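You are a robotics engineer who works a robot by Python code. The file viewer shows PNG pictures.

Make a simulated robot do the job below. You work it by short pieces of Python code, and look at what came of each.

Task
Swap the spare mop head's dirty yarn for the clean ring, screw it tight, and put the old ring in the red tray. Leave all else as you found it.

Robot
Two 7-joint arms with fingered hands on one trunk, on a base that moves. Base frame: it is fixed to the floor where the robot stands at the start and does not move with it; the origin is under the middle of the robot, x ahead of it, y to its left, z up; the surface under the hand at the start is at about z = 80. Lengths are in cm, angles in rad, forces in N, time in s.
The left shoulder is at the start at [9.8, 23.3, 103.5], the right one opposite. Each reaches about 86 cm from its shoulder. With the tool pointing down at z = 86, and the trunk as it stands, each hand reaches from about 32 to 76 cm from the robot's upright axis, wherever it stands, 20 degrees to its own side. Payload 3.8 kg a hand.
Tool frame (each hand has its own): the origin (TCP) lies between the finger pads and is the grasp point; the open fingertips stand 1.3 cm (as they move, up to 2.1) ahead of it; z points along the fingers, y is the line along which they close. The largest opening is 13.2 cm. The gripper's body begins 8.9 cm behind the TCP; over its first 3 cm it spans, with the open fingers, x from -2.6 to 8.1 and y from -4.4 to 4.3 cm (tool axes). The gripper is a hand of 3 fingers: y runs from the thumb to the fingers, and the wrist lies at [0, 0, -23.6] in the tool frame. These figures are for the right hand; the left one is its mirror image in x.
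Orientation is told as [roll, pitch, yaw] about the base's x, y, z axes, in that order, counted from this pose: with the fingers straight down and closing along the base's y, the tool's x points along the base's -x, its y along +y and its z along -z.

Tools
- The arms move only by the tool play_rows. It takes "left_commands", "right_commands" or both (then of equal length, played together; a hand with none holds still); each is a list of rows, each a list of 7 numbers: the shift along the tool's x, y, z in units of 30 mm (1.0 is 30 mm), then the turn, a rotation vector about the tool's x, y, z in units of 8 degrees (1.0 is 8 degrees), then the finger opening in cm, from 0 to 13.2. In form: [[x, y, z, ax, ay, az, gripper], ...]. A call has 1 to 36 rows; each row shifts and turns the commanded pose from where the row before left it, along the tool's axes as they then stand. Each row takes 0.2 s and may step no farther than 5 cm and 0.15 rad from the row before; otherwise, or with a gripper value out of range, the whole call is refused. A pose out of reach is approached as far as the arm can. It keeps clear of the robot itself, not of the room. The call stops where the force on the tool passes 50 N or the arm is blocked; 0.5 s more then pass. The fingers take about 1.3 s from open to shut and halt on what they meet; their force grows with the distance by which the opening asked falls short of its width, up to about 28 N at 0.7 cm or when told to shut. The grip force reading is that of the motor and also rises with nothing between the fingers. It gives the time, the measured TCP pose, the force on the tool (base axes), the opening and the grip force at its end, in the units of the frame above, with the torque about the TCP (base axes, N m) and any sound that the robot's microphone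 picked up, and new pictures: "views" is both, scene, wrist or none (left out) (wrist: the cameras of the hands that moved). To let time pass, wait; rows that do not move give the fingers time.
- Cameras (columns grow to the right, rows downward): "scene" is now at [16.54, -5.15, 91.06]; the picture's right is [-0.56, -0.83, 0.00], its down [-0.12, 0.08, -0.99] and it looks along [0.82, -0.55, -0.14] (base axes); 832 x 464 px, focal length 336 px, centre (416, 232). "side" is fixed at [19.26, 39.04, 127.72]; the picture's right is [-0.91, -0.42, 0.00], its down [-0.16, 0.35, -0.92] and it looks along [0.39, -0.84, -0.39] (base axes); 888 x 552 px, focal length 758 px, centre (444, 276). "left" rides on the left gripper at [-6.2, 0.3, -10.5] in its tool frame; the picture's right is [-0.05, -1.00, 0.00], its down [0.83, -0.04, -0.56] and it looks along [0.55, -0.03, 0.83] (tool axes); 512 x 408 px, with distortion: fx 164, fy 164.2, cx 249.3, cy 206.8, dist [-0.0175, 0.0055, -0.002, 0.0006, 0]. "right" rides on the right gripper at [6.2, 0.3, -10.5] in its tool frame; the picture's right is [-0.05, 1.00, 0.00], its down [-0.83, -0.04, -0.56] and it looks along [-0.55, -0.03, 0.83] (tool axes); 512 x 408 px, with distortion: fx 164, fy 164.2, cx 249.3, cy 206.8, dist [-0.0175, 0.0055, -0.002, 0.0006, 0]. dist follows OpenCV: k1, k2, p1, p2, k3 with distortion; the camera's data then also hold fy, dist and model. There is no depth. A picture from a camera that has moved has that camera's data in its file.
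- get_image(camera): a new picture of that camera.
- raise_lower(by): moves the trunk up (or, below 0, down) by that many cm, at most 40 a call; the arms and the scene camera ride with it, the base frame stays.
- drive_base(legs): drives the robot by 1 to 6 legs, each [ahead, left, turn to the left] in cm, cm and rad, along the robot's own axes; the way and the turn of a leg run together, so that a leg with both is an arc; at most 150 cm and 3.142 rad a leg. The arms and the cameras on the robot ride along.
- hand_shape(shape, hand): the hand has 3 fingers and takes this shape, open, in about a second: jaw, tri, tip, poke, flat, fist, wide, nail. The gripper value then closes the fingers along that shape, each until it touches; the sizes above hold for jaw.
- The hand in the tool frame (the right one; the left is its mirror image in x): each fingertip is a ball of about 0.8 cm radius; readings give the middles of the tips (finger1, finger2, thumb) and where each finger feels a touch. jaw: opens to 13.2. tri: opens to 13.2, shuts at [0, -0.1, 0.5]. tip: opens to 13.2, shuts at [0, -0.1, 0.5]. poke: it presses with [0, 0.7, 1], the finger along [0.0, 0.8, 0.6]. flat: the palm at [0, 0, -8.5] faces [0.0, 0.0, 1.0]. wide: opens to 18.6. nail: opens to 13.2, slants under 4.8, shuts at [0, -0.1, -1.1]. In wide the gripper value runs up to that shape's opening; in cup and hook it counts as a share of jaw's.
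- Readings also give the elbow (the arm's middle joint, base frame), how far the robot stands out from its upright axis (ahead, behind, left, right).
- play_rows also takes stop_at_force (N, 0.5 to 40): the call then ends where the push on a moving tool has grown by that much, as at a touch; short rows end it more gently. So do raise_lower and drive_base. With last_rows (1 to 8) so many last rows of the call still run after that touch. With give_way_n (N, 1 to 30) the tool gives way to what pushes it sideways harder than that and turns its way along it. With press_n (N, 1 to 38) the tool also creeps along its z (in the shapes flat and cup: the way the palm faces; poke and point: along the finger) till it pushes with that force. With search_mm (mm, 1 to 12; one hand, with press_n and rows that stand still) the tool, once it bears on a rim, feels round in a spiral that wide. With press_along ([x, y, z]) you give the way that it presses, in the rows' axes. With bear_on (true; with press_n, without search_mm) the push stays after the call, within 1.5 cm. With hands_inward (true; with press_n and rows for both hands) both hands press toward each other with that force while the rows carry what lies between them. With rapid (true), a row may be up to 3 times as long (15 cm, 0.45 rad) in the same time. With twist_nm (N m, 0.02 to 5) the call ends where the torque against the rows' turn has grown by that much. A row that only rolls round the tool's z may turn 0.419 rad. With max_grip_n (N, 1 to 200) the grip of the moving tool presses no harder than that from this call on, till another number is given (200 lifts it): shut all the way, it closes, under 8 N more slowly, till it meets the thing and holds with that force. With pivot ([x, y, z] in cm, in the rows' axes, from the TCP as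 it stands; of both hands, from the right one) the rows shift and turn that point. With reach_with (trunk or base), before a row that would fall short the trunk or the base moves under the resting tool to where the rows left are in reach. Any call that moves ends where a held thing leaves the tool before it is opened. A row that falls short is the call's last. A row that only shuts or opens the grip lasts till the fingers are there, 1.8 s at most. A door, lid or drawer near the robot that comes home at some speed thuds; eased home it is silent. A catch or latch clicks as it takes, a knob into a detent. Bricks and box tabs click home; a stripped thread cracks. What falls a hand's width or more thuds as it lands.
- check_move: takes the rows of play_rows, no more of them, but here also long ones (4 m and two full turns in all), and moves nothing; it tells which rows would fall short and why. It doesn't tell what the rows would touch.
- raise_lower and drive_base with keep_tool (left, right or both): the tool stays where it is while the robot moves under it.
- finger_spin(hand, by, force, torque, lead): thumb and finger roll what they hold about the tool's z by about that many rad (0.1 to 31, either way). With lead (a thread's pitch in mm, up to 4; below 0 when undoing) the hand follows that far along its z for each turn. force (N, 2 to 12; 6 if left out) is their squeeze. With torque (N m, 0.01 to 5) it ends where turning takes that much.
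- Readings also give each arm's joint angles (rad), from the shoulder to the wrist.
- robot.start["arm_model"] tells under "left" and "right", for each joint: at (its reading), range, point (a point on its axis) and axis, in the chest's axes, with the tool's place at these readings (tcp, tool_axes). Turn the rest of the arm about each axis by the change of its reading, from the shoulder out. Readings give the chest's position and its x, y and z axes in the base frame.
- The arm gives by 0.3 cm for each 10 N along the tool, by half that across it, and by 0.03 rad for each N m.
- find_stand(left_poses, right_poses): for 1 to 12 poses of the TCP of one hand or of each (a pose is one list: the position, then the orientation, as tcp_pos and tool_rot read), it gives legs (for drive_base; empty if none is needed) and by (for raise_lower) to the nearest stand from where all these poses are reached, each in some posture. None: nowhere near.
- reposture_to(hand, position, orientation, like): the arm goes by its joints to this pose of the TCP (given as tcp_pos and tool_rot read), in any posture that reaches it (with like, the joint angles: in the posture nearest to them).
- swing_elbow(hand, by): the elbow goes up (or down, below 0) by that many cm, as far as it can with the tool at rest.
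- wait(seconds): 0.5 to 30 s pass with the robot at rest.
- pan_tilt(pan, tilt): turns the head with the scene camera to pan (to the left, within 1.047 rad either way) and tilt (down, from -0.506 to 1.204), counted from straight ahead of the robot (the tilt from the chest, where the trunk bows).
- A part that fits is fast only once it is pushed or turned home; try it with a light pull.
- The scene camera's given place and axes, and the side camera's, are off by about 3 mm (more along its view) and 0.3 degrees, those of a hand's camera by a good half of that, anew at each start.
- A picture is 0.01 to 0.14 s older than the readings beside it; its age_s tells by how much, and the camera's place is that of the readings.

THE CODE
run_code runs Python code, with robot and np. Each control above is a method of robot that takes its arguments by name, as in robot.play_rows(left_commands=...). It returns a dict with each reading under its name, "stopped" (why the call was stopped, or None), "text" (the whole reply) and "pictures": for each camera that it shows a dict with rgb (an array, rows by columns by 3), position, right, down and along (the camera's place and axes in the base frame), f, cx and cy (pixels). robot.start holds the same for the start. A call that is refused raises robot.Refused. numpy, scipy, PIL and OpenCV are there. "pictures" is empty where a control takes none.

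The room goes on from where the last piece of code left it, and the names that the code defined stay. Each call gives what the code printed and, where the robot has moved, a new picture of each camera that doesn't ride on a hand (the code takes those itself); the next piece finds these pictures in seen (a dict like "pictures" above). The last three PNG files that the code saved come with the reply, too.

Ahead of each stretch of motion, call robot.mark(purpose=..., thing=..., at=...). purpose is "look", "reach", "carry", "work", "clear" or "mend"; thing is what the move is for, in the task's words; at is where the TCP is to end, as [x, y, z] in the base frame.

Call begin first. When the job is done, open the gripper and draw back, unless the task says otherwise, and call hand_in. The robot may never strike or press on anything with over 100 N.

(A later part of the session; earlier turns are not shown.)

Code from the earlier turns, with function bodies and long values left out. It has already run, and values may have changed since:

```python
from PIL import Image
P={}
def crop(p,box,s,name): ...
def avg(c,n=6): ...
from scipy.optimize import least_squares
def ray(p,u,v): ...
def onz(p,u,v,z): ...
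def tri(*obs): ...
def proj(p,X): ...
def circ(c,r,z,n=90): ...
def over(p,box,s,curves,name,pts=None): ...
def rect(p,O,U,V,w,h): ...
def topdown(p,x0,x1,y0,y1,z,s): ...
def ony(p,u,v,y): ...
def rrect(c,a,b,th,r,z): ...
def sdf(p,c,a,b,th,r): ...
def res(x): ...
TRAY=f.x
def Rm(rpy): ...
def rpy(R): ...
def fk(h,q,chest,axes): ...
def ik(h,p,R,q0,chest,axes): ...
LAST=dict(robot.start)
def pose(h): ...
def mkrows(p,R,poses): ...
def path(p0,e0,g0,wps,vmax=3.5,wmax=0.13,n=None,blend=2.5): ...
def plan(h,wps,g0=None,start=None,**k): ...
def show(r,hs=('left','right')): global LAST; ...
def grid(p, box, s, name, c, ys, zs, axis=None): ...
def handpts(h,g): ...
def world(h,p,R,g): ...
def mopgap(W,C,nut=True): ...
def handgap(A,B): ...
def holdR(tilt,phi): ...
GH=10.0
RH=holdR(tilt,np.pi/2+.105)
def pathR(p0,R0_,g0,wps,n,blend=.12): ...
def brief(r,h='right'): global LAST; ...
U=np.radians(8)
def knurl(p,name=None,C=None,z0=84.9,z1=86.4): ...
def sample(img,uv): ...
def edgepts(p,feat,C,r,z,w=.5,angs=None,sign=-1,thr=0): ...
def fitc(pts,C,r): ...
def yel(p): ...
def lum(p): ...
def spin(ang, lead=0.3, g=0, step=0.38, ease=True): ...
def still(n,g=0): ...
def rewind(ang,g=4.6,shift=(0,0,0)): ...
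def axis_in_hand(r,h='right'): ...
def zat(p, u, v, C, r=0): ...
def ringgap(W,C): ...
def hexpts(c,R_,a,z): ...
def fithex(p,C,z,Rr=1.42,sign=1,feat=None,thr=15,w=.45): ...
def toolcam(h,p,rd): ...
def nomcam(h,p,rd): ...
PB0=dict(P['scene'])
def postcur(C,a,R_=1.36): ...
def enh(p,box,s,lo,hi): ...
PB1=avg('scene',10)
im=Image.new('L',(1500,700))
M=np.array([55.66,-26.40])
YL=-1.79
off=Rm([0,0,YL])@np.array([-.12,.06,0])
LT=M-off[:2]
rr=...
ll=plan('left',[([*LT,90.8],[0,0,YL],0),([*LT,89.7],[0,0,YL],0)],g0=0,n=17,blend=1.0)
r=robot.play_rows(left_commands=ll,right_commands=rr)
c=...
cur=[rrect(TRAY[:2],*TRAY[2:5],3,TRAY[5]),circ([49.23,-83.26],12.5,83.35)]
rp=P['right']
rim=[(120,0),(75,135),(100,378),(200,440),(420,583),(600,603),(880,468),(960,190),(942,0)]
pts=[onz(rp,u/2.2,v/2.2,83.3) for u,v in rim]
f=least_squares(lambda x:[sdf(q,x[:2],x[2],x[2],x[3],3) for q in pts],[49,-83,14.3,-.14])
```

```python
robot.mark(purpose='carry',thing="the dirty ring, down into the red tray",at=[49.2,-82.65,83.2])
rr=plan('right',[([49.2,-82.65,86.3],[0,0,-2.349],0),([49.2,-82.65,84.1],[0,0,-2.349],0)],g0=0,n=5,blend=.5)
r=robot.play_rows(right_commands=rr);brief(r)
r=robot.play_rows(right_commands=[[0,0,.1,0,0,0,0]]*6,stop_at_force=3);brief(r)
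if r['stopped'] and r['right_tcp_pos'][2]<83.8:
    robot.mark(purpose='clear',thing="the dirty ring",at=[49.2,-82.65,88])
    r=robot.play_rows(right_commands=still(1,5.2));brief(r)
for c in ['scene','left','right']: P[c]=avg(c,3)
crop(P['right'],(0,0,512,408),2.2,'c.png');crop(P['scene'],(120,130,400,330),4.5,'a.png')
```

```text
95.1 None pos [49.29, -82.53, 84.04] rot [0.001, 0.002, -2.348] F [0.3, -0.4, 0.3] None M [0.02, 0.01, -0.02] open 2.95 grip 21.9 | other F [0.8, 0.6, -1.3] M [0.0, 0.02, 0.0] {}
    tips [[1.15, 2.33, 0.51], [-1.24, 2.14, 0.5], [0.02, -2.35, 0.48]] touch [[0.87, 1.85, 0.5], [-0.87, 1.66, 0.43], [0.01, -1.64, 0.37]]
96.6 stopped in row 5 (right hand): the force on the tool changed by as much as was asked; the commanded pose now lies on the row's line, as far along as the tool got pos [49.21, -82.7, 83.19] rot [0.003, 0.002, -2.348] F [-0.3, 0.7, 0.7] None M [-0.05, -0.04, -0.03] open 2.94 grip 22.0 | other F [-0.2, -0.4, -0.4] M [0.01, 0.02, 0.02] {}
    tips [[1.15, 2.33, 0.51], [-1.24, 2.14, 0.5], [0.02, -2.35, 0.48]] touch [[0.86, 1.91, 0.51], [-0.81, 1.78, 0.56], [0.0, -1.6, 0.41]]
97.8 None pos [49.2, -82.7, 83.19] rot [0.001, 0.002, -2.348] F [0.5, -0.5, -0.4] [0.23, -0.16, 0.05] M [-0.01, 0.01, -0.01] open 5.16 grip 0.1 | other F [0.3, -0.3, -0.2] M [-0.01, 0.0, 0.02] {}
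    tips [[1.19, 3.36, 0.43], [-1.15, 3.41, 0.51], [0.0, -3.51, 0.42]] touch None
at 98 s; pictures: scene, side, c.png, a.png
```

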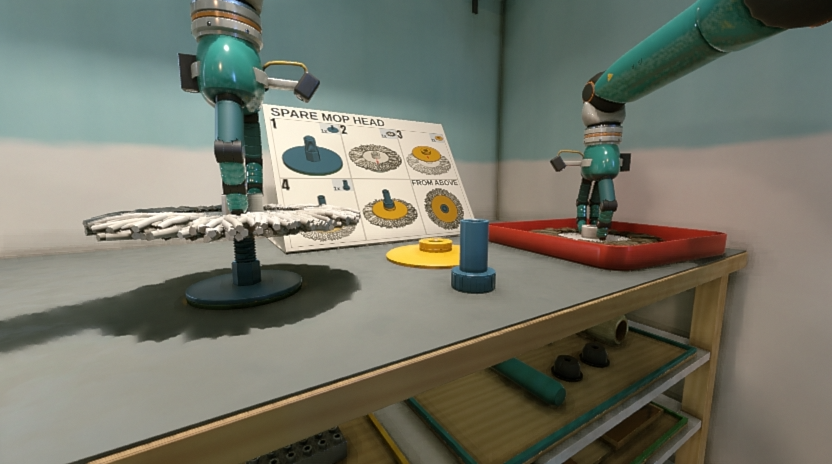

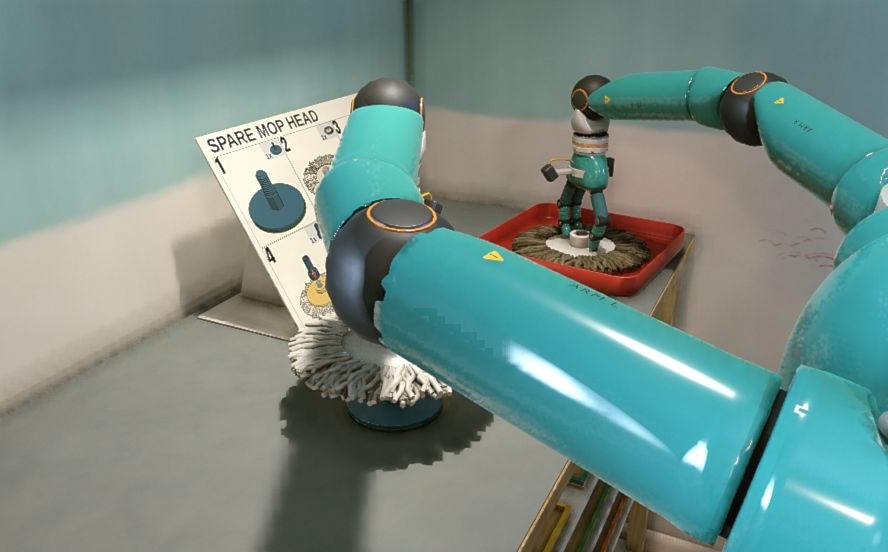

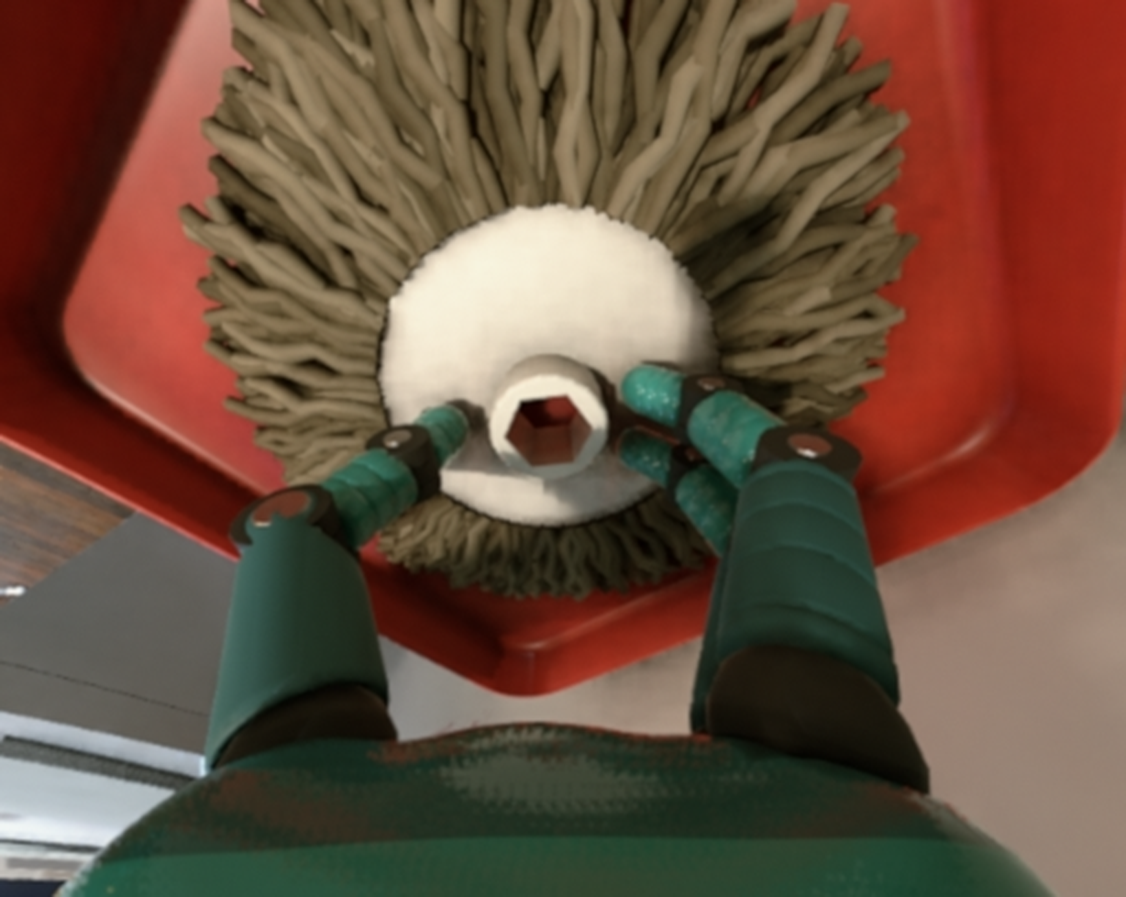

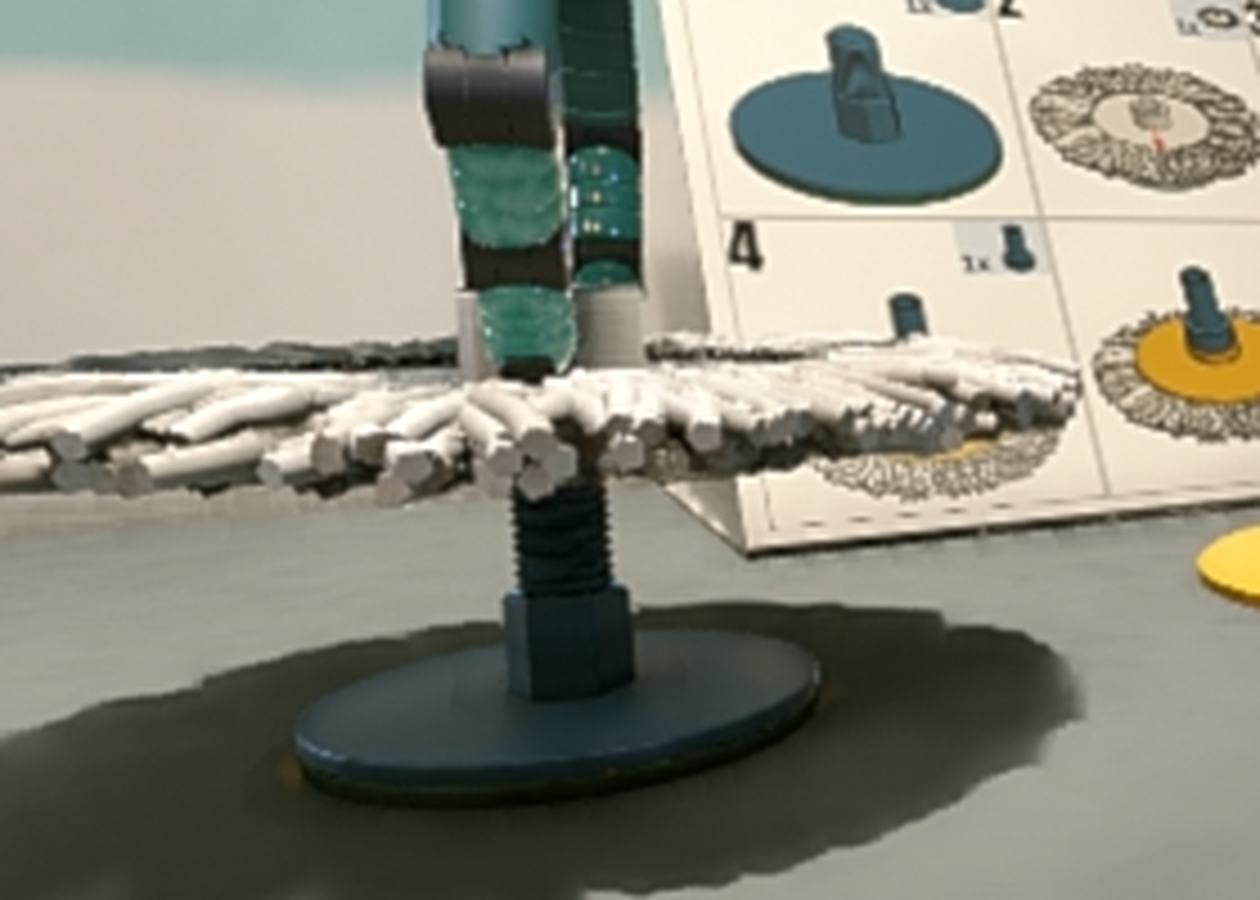

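```python
robot.mark(purpose='carry',thing="the clean ring, down over the stud",at=[*LT,83.05])
r=robot.play_rows(left_commands=[[0,0,.15,0,0,0,0]]*8,stop_at_force=2.5);brief(r,'left')
for c in ['scene','left']: P[c]=avg(c,4)
crop(P['left'],(200,150,300,240),10,'c.png');crop(P['scene'],(120,130,400,330),4.5,'a.png')
```

```text
99.8 None pos [55.65, -26.17, 86.16] rot [-0.001, 0.002, -1.785] F [0.0, -0.6, -0.6] None M [-0.01, 0.01, 0.05] open 2.96 grip 21.7 | other F [-0.7, -0.6, -0.2] M [0.01, 0.02, -0.02] {}
    tips [[-1.23, 2.34, 0.45], [1.24, 2.0, 0.51], [-0.05, -2.42, 0.34]] touch [[-0.9, 1.84, 0.44], [0.89, 1.6, 0.48], [-0.1, -1.93, 0.51]]
at 100 s; pictures: scene, side, c.png, a.png
```

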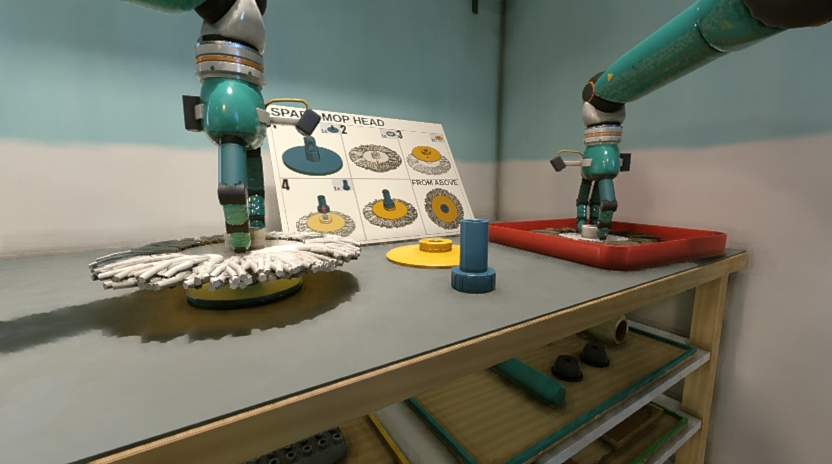

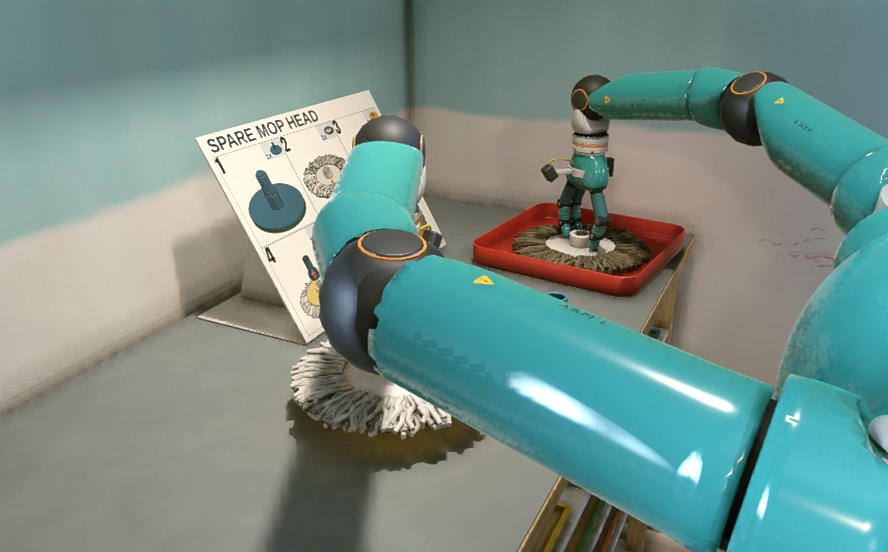

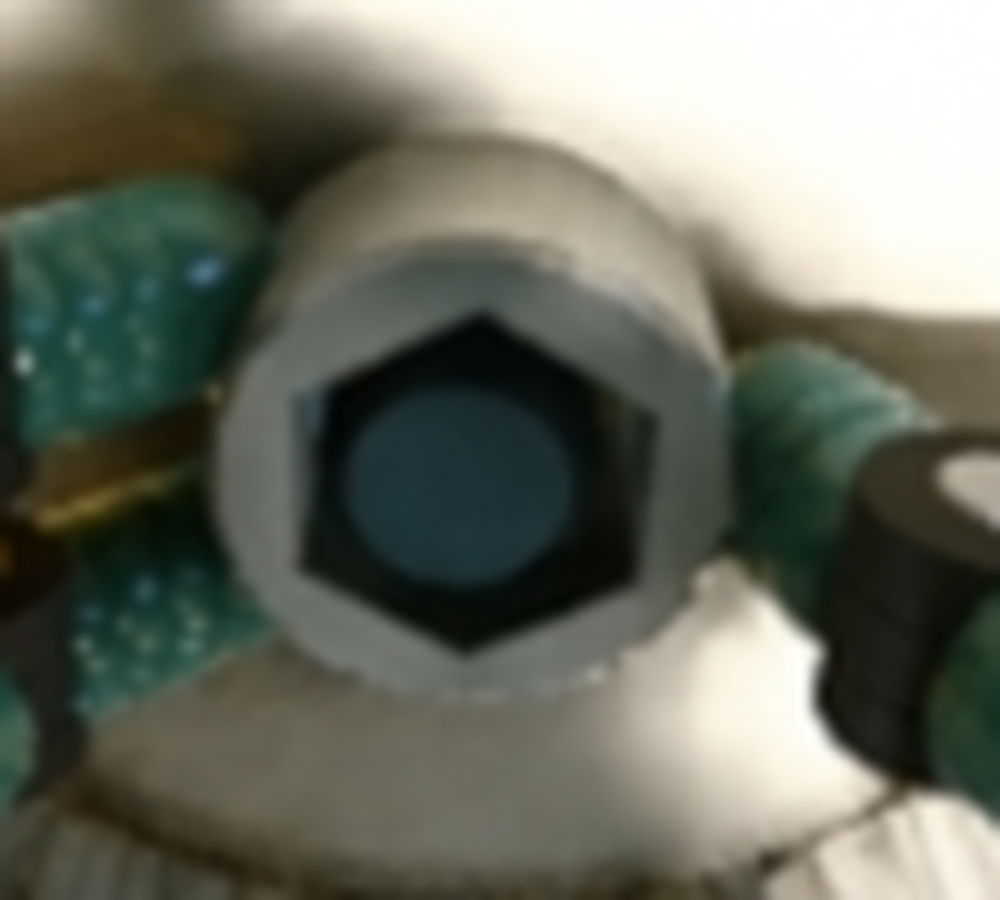

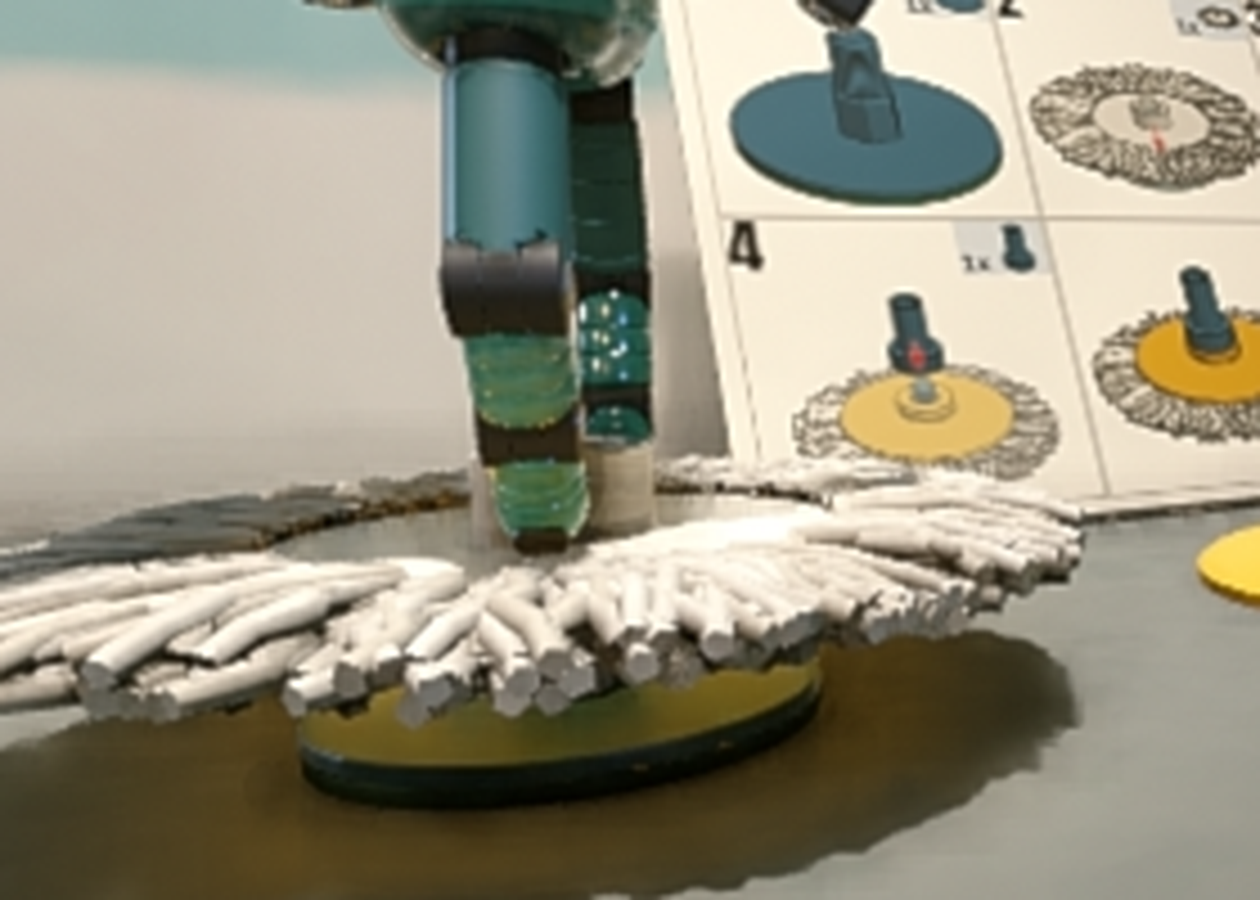

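```python
r=robot.play_rows(left_commands=[[0.005,.035,.1,0,0,0,0]]+[[0,0,.1,0,0,0,0]]*11,stop_at_force=2.5);brief(r,'left')
for c in ['scene','left']: P[c]=avg(c,4)
crop(P['left'],(200,150,300,240),10,'c.png');crop(P['scene'],(90,150,400,340),4.2,'a.png')
```

```text
101.4 stopped in row 6 (left hand): the force on the tool changed by as much as was asked; the commanded pose now lies on the row's line, as far along as the tool got pos [55.76, -26.18, 85.24] rot [-0.001, 0.002, -1.785] F [0.4, 0.6, 0.8] None M [0.02, -0.03, 0.0] open 2.93 grip 21.8 | other F [0.4, 0.1, 0.4] M [-0.03, 0.01, -0.01] {}
    tips [[-1.23, 2.34, 0.45], [1.24, 2.0, 0.51], [-0.05, -2.42, 0.34]] touch [[-0.92, 1.78, 0.57], [0.99, 1.56, 0.45], [-0.05, -1.91, 0.34]]
at 101 s; pictures: scene, side, c.png, a.png
```

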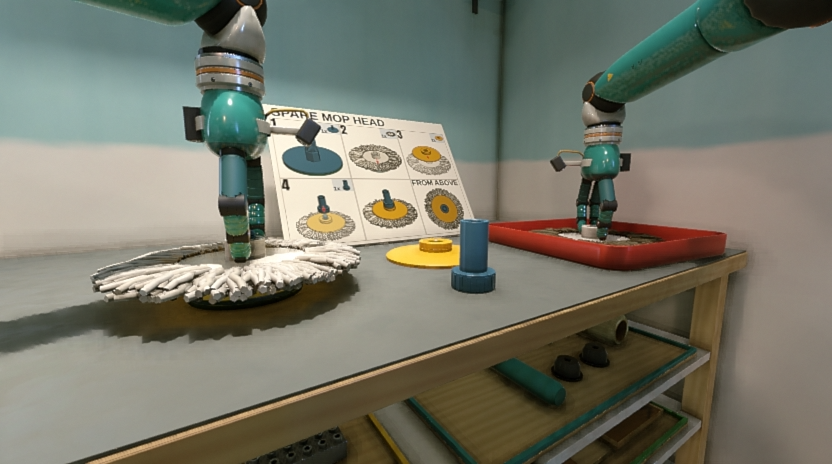

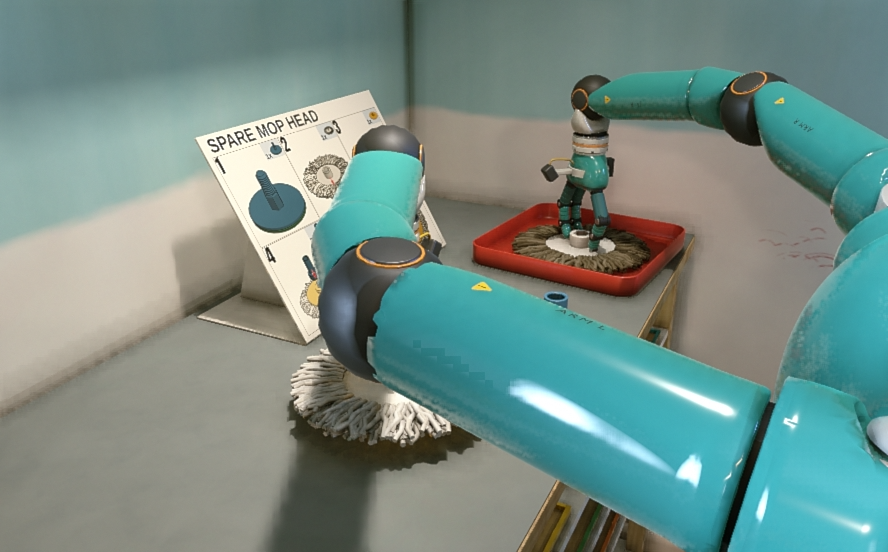

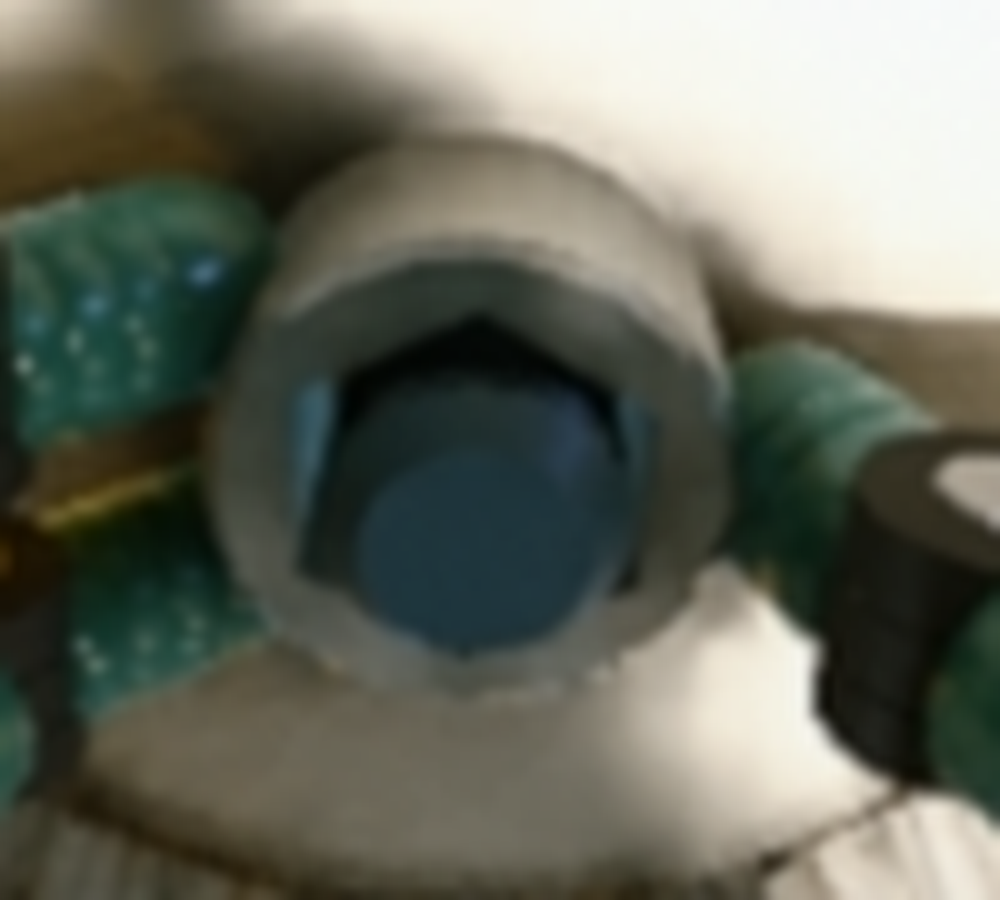

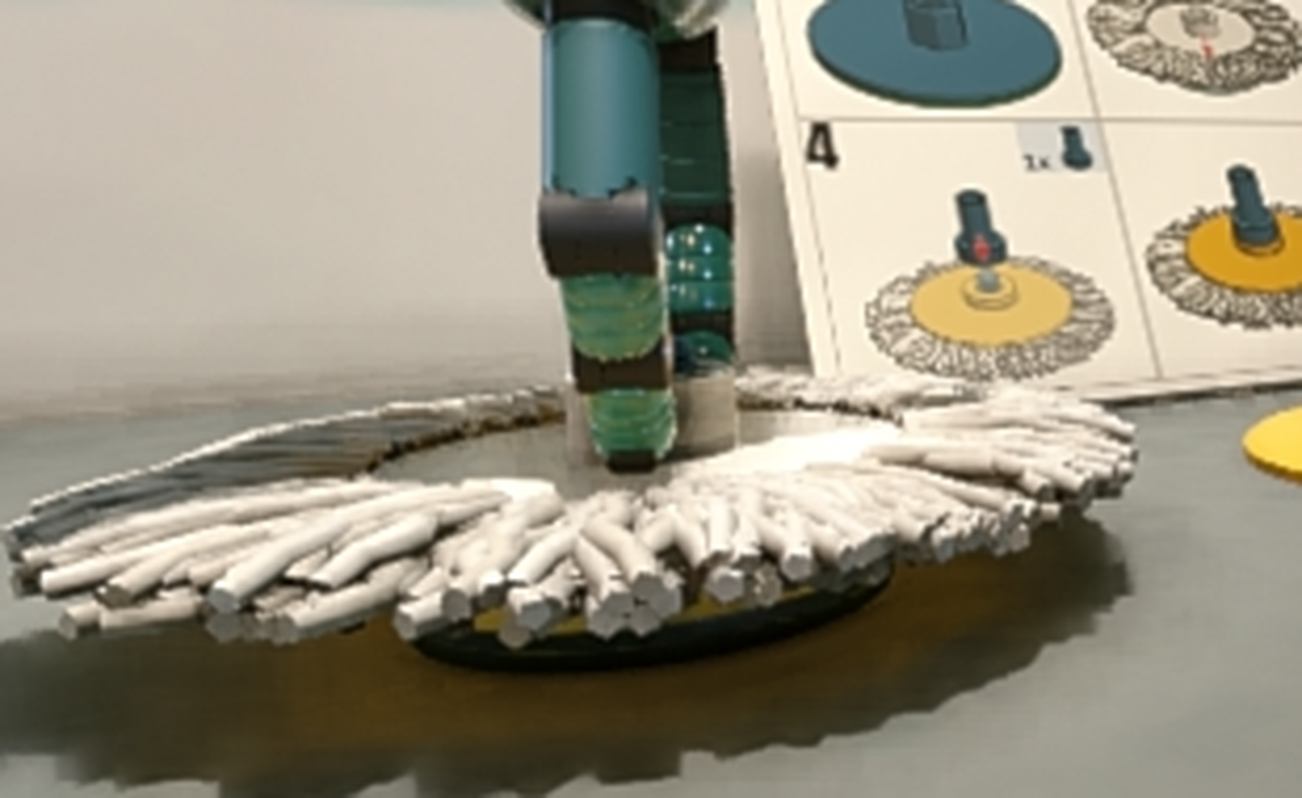

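```python
robot.mark(purpose='work',thing="turn the clean ring till its hex hole slips over the post",at=[*LT,83.05])
rows=[[0,0,-.06,0,0,-.06/U,0]]+[[0,0,0,0,0,-.11/U,0]]*4
r=robot.play_rows(left_commands=rows,pivot=[-.1,.06,0]);brief(r,'left')
r=robot.play_rows(left_commands=[[0,0,.09,0,0,0,0]]*11,stop_at_force=2.5);brief(r,'left')
for c in ['scene','left']: P[c]=avg(c,4)
crop(P['left'],(200,150,300,240),10,'c.png');crop(P['scene'],(90,150,400,340),4.2,'a.png')
```

```text
102.8 None pos [55.51, -26.23, 85.36] rot [-0.003, 0.004, -1.285] F [-0.7, 0.3, -1.8] None M [0.02, 0.02, -0.02] open 2.93 grip 22.0 | other F [0.2, 1.1, -0.3] M [-0.02, -0.01, -0.01] {}
    tips [[-1.23, 2.34, 0.45], [1.24, 2.0, 0.51], [-0.05, -2.42, 0.34]] touch [[-0.94, 1.76, 0.46], [0.91, 1.58, 0.54], [-0.11, -1.92, 0.46]]
105.5 stopped in row 11 (left hand): the force on the tool changed by as much as was asked; the commanded pose now lies on the row's line, as far along as the tool got pos [55.62, -26.29, 82.99] rot [0.001, 0.004, -1.285] F [0.0, 0.2, 1.1] None M [0.04, -0.09, 0.0] open 2.94 grip 22.2 | other F [-0.8, 0.8, -0.4] M [-0.05, -0.03, 0.0] {}
    tips [[-1.23, 2.34, 0.45], [1.24, 2.0, 0.51], [-0.05, -2.42, 0.34]] touch [[-0.92, 1.78, 0.63], [0.94, 1.62, 0.59], [-0.13, -1.83, 0.47]]
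at 106 s; pictures: scene, side, c.png, a.png
```

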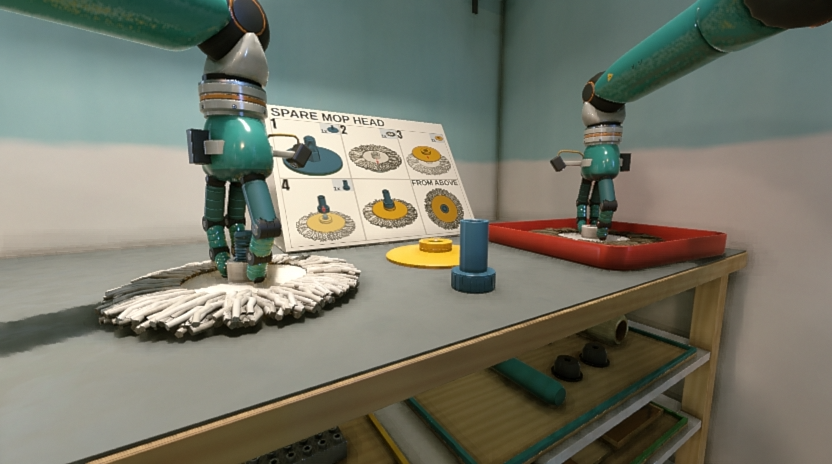

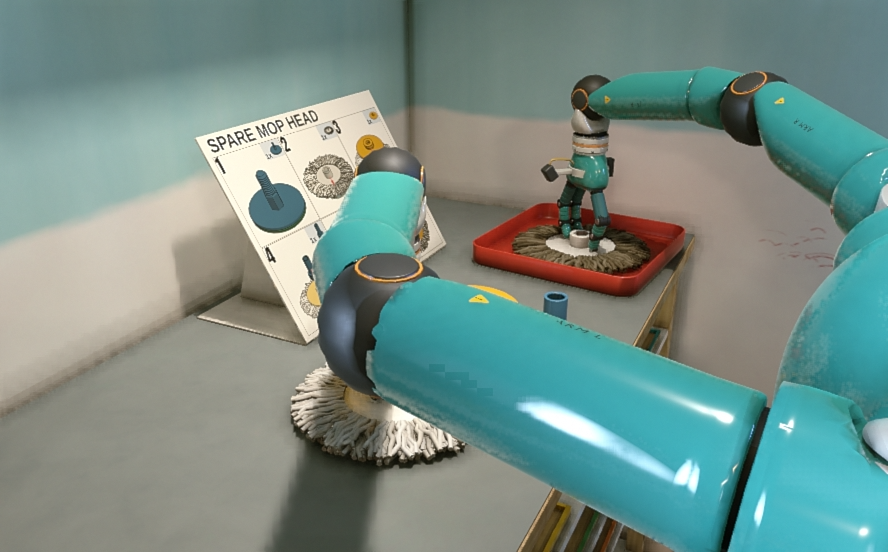

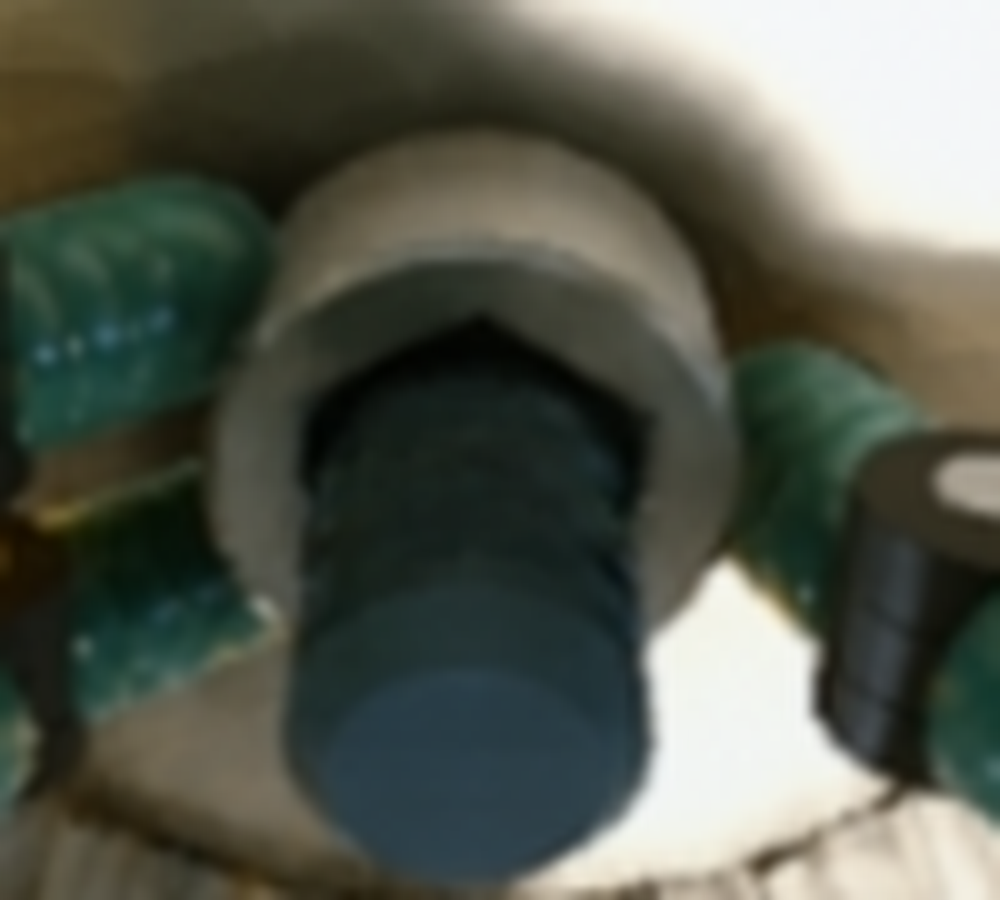

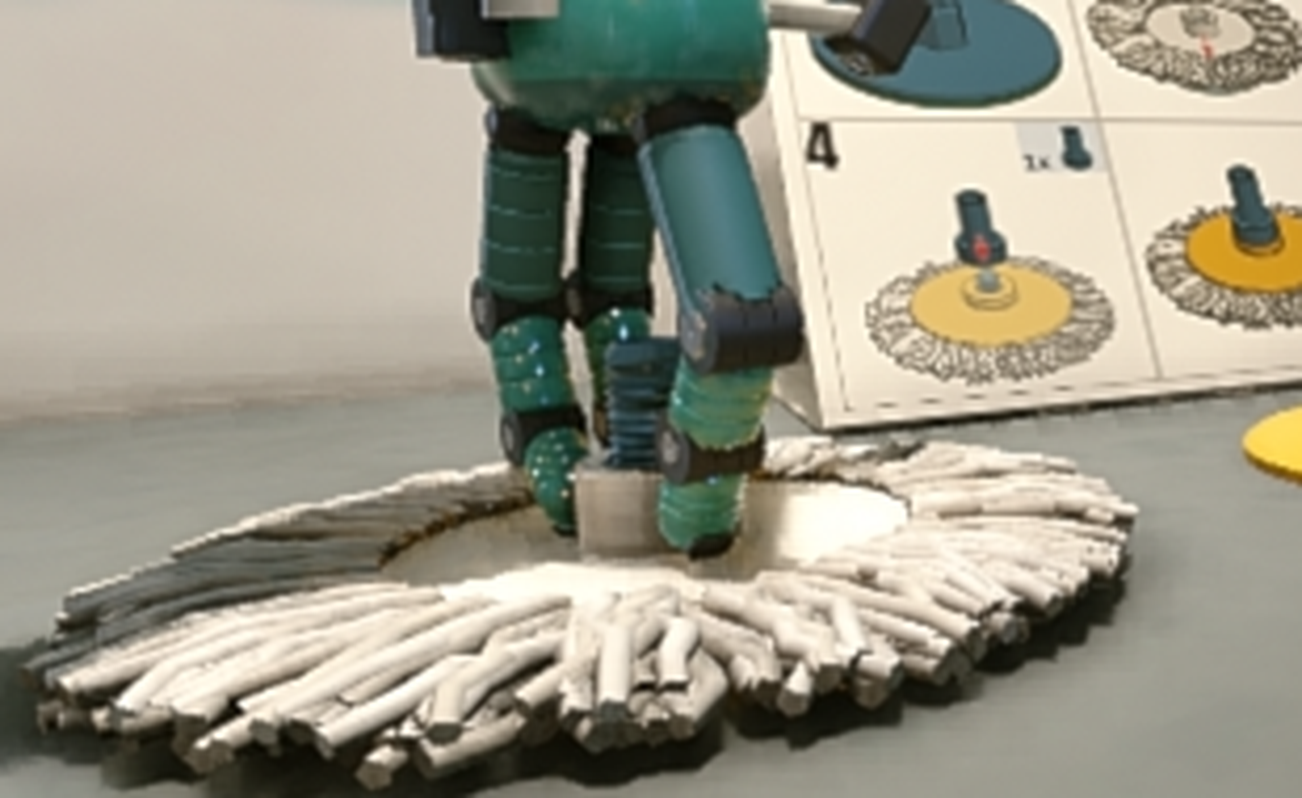

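```python
M=np.array([55.66,-26.36])
robot.mark(purpose='clear',thing="the clean ring",at=[55.6,-25.3,91.5])
r=robot.play_rows(left_commands=still(1,5.2));brief(r,'left')
p0,Rl=pose('left')
PS=pathR(p0,Rl,5.4,[(p0+[0,0,5.5],Rl,6.5,.3),(np.array([55.6,-25.3,91.5]),RH,GH,1)],16,blend=.08)
def postgap(W,C):
    r=np.linalg.norm(W[:,:2]-C,axis=1);z=W[:,2];g=[]
    for rad,top in [(12.3,81.3),(1.9,83.3),(1.05,86.35)]:
        dr=r-rad;dz=z-top;g.append(np.hypot(np.maximum(dr,0),np.maximum(dz,0))+np.minimum(np.maximum(dr,dz),0)-W[:,3])
    return np.min(g)
print([round(float(postgap(world('left',*q),M)),1) for q in PS])
ll=mkrows(p0,Rl,PS);print(np.linalg.norm(np.array(ll)[:,3:6],axis=1).max()*U)
DP=np.array([58.3,-53.62])
rr=plan('right',[([49.2,-82.7,88.2],[0,0,-2.348],6),([*DP,88],[0,0,-1.906],6.4),([*DP,83.6],[0,0,-1.906],6.4)],g0=5.4,n=16,blend=2.0)
c=robot.check_move(left_commands=ll,right_commands=rr)['text'];print(c)
assert c.startswith('every')
robot.mark(purpose='reach',thing="the yellow disc",at=[*DP,82.65])
r=robot.play_rows(left_commands=ll,right_commands=rr);brief(r);brief(r,'left')
for c in ['scene','right']: P[c]=avg(c,3)
q=nomcam('right',P['right'],LAST);zt=r['right_tcp_pos'][2]-82.42
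over(q,(150,110,350,260),5,[circ([0,0],2.55,zt),circ([0,0],1.15,zt)],'c.png');crop(P['scene'],(90,150,520,340),3,'a.png')
```

```text
107.0 None pos [55.61, -26.29, 83.01] rot [-0.001, 0.004, -1.285] F [0.4, 0.8, 0.6] [-0.03, -0.04, 0.73] M [0.0, -0.02, -0.02] open 5.35 grip 0.0 | other F [-0.3, -0.3, 0.5] M [-0.03, 0.0, -0.02] {}
    tips [[-1.12, 3.71, 0.47], [1.26, 3.46, 0.52], [-0.03, -3.51, 0.44]] touch [[-1.31, 3.65, 1.48], None, None]
[0.9, 1.2, 2.0, 2.2, 2.6, 3.0, 3.3, 3.5, 3.7, 4.0, 4.3, 4.6, 5.0, 5.4, 5.7, 5.8]
0.1253385959604916
every row is in reach
left fingertips at the last pose, as now bent (base frame): [[59.1, -26.3, 92.7], [59.2, -25.4, 90.5], [52.1, -25.4, 91.0]]
right fingertips at the last pose, as now bent (base frame): [[62.0, -53.6, 83.2], [61.2, -55.9, 83.2], [55.1, -52.5, 83.3]]
110.7 None pos [58.37, -53.58, 83.57] rot [-0.001, 0.001, -1.912] F [-0.9, 0.6, -0.1] None M [0.0, -0.01, -0.04] open 6.29 grip 0.1 | other F [0.9, 0.7, 0.3] M [0.0, 0.01, -0.02] {}
    tips [[1.19, 3.95, 0.53], [-1.25, 3.87, 0.53], [0.04, -4.09, 0.36]] touch None
110.7 None pos [55.65, -25.12, 91.47] rot [0.26, -1.169, -1.85] F [0.9, 0.7, 0.3] None M [0.0, 0.01, -0.02] open 9.97 grip 0.0 | other F [-0.9, 0.6, -0.1] M [0.0, -0.01, -0.04] {}
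    tips [[-1.2, 5.84, 0.59], [1.17, 5.77, 0.53], [0.04, -5.93, 0.45]] touch None
at 111 s; pictures: scene, side, c.png, a.png
```

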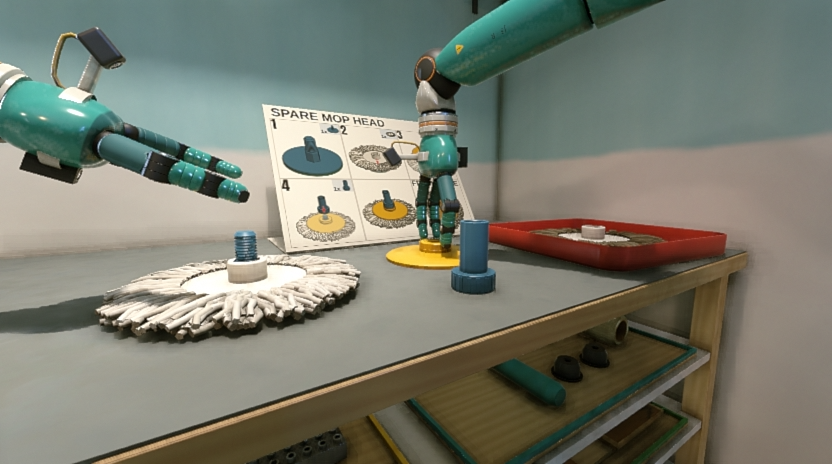

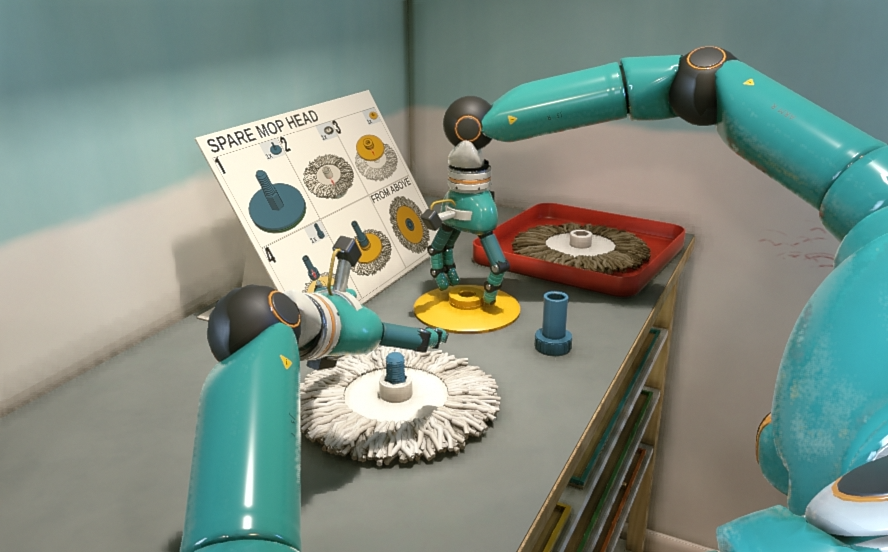

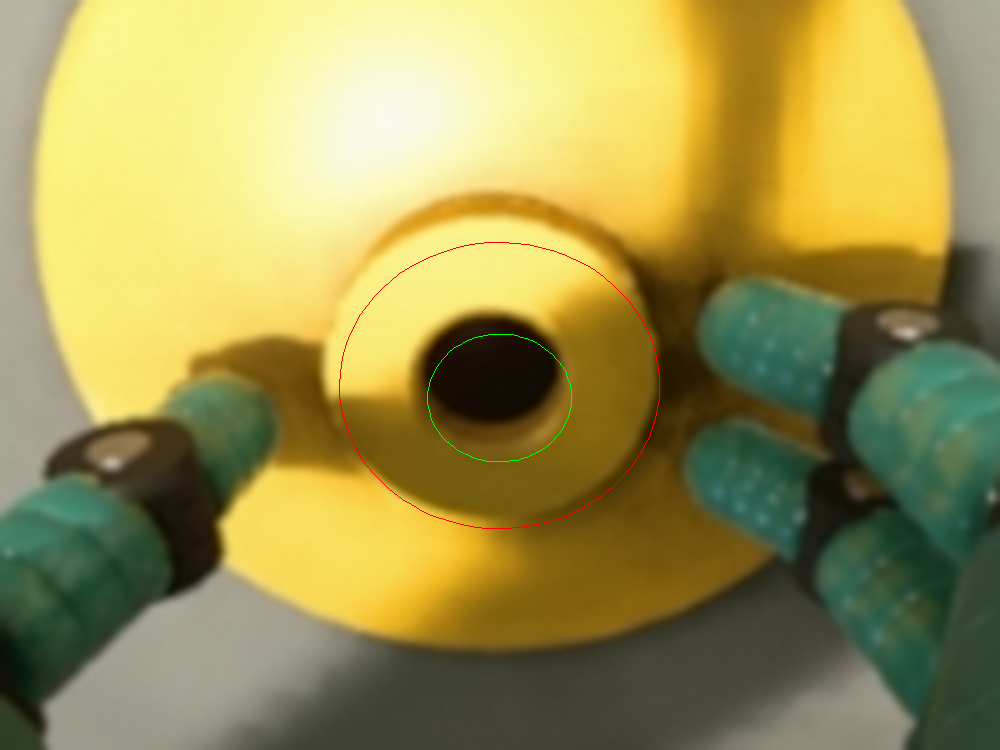

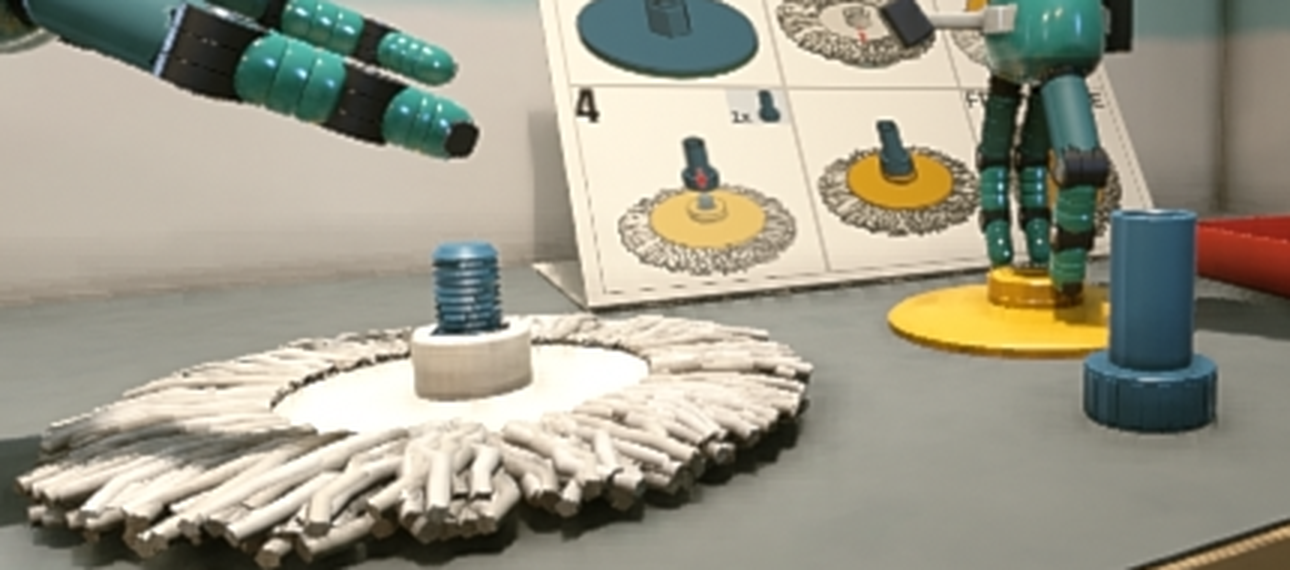

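```python
r=robot.play_rows(right_commands=[[.03,-.02,.15,0,0,0,6.4],[0,0,.09,0,0,0,6.4],[0,0,.06,0,0,0,6.4]],stop_at_force=3);brief(r)
r=robot.play_rows(right_commands=still(2),max_grip_n=16);brief(r);print(axis_in_hand(r))
DG2=dict(r)
robot.mark(purpose='carry',thing="the yellow disc, back onto the stud",at=[*M,84.9])
w=np.array([.3,.7,1,1,1,.7,.3]);w/=w.sum()
r=robot.play_rows(right_commands=[[0,0,-8.3*k/3,0,0,0,0] for k in w]);brief(r);print(axis_in_hand(r))
for c in ['scene','right']: P[c]=avg(c,3)
q=nomcam('right',P['right'],LAST)
over(q,(150,110,350,260),5,[circ([0,0],2.55,.2),circ([0,0],1.15,.2)],'c.png');crop(P['scene'],(330,130,540,300),5,'a.png')
```

```text
111.7 None pos [58.52, -53.58, 82.73] rot [-0.001, 0.001, -1.912] F [-0.1, -0.7, -1.2] None M [-0.01, -0.02, -0.03] open 6.29 grip 0.0 | other F [0.1, -0.6, 0.0] M [-0.01, -0.02, 0.01] {}
    tips [[1.19, 3.95, 0.53], [-1.25, 3.87, 0.53], [0.04, -4.09, 0.36]] touch None
113.4 None pos [58.51, -53.6, 82.71] rot [-0.001, 0.001, -1.912] F [0.4, 0.4, -0.5] [-0.08, -0.13, -0.14] M [-0.04, 0.0, 0.02] open 4.38 grip 16.1 | other F [0.5, 0.0, 0.6] M [-0.02, 0.02, 0.0] {}
    tips [[1.24, 2.99, 0.45], [-1.13, 2.9, 0.51], [0.05, -3.07, 0.3]] touch [[1.03, 2.46, 0.47], [-1.02, 2.46, 0.45], [-0.13, -2.48, 0.41]]
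[0.165 0.054]
115.1 None pos [58.37, -53.53, 91.11] rot [-0.001, 0.001, -1.912] F [-0.1, -0.2, -0.4] None M [-0.02, 0.01, 0.01] open 4.37 grip 15.7 | other F [0.2, 0.5, 0.6] M [-0.01, 0.01, -0.01] {}
    tips [[1.24, 2.99, 0.45], [-1.13, 2.9, 0.51], [0.05, -3.07, 0.3]] touch [[1.06, 2.4, 0.51], [-0.94, 2.58, 0.53], [-0.11, -2.38, 0.45]]
[0.165 0.054]
at 115 s; pictures: scene, side, c.png, a.png
```

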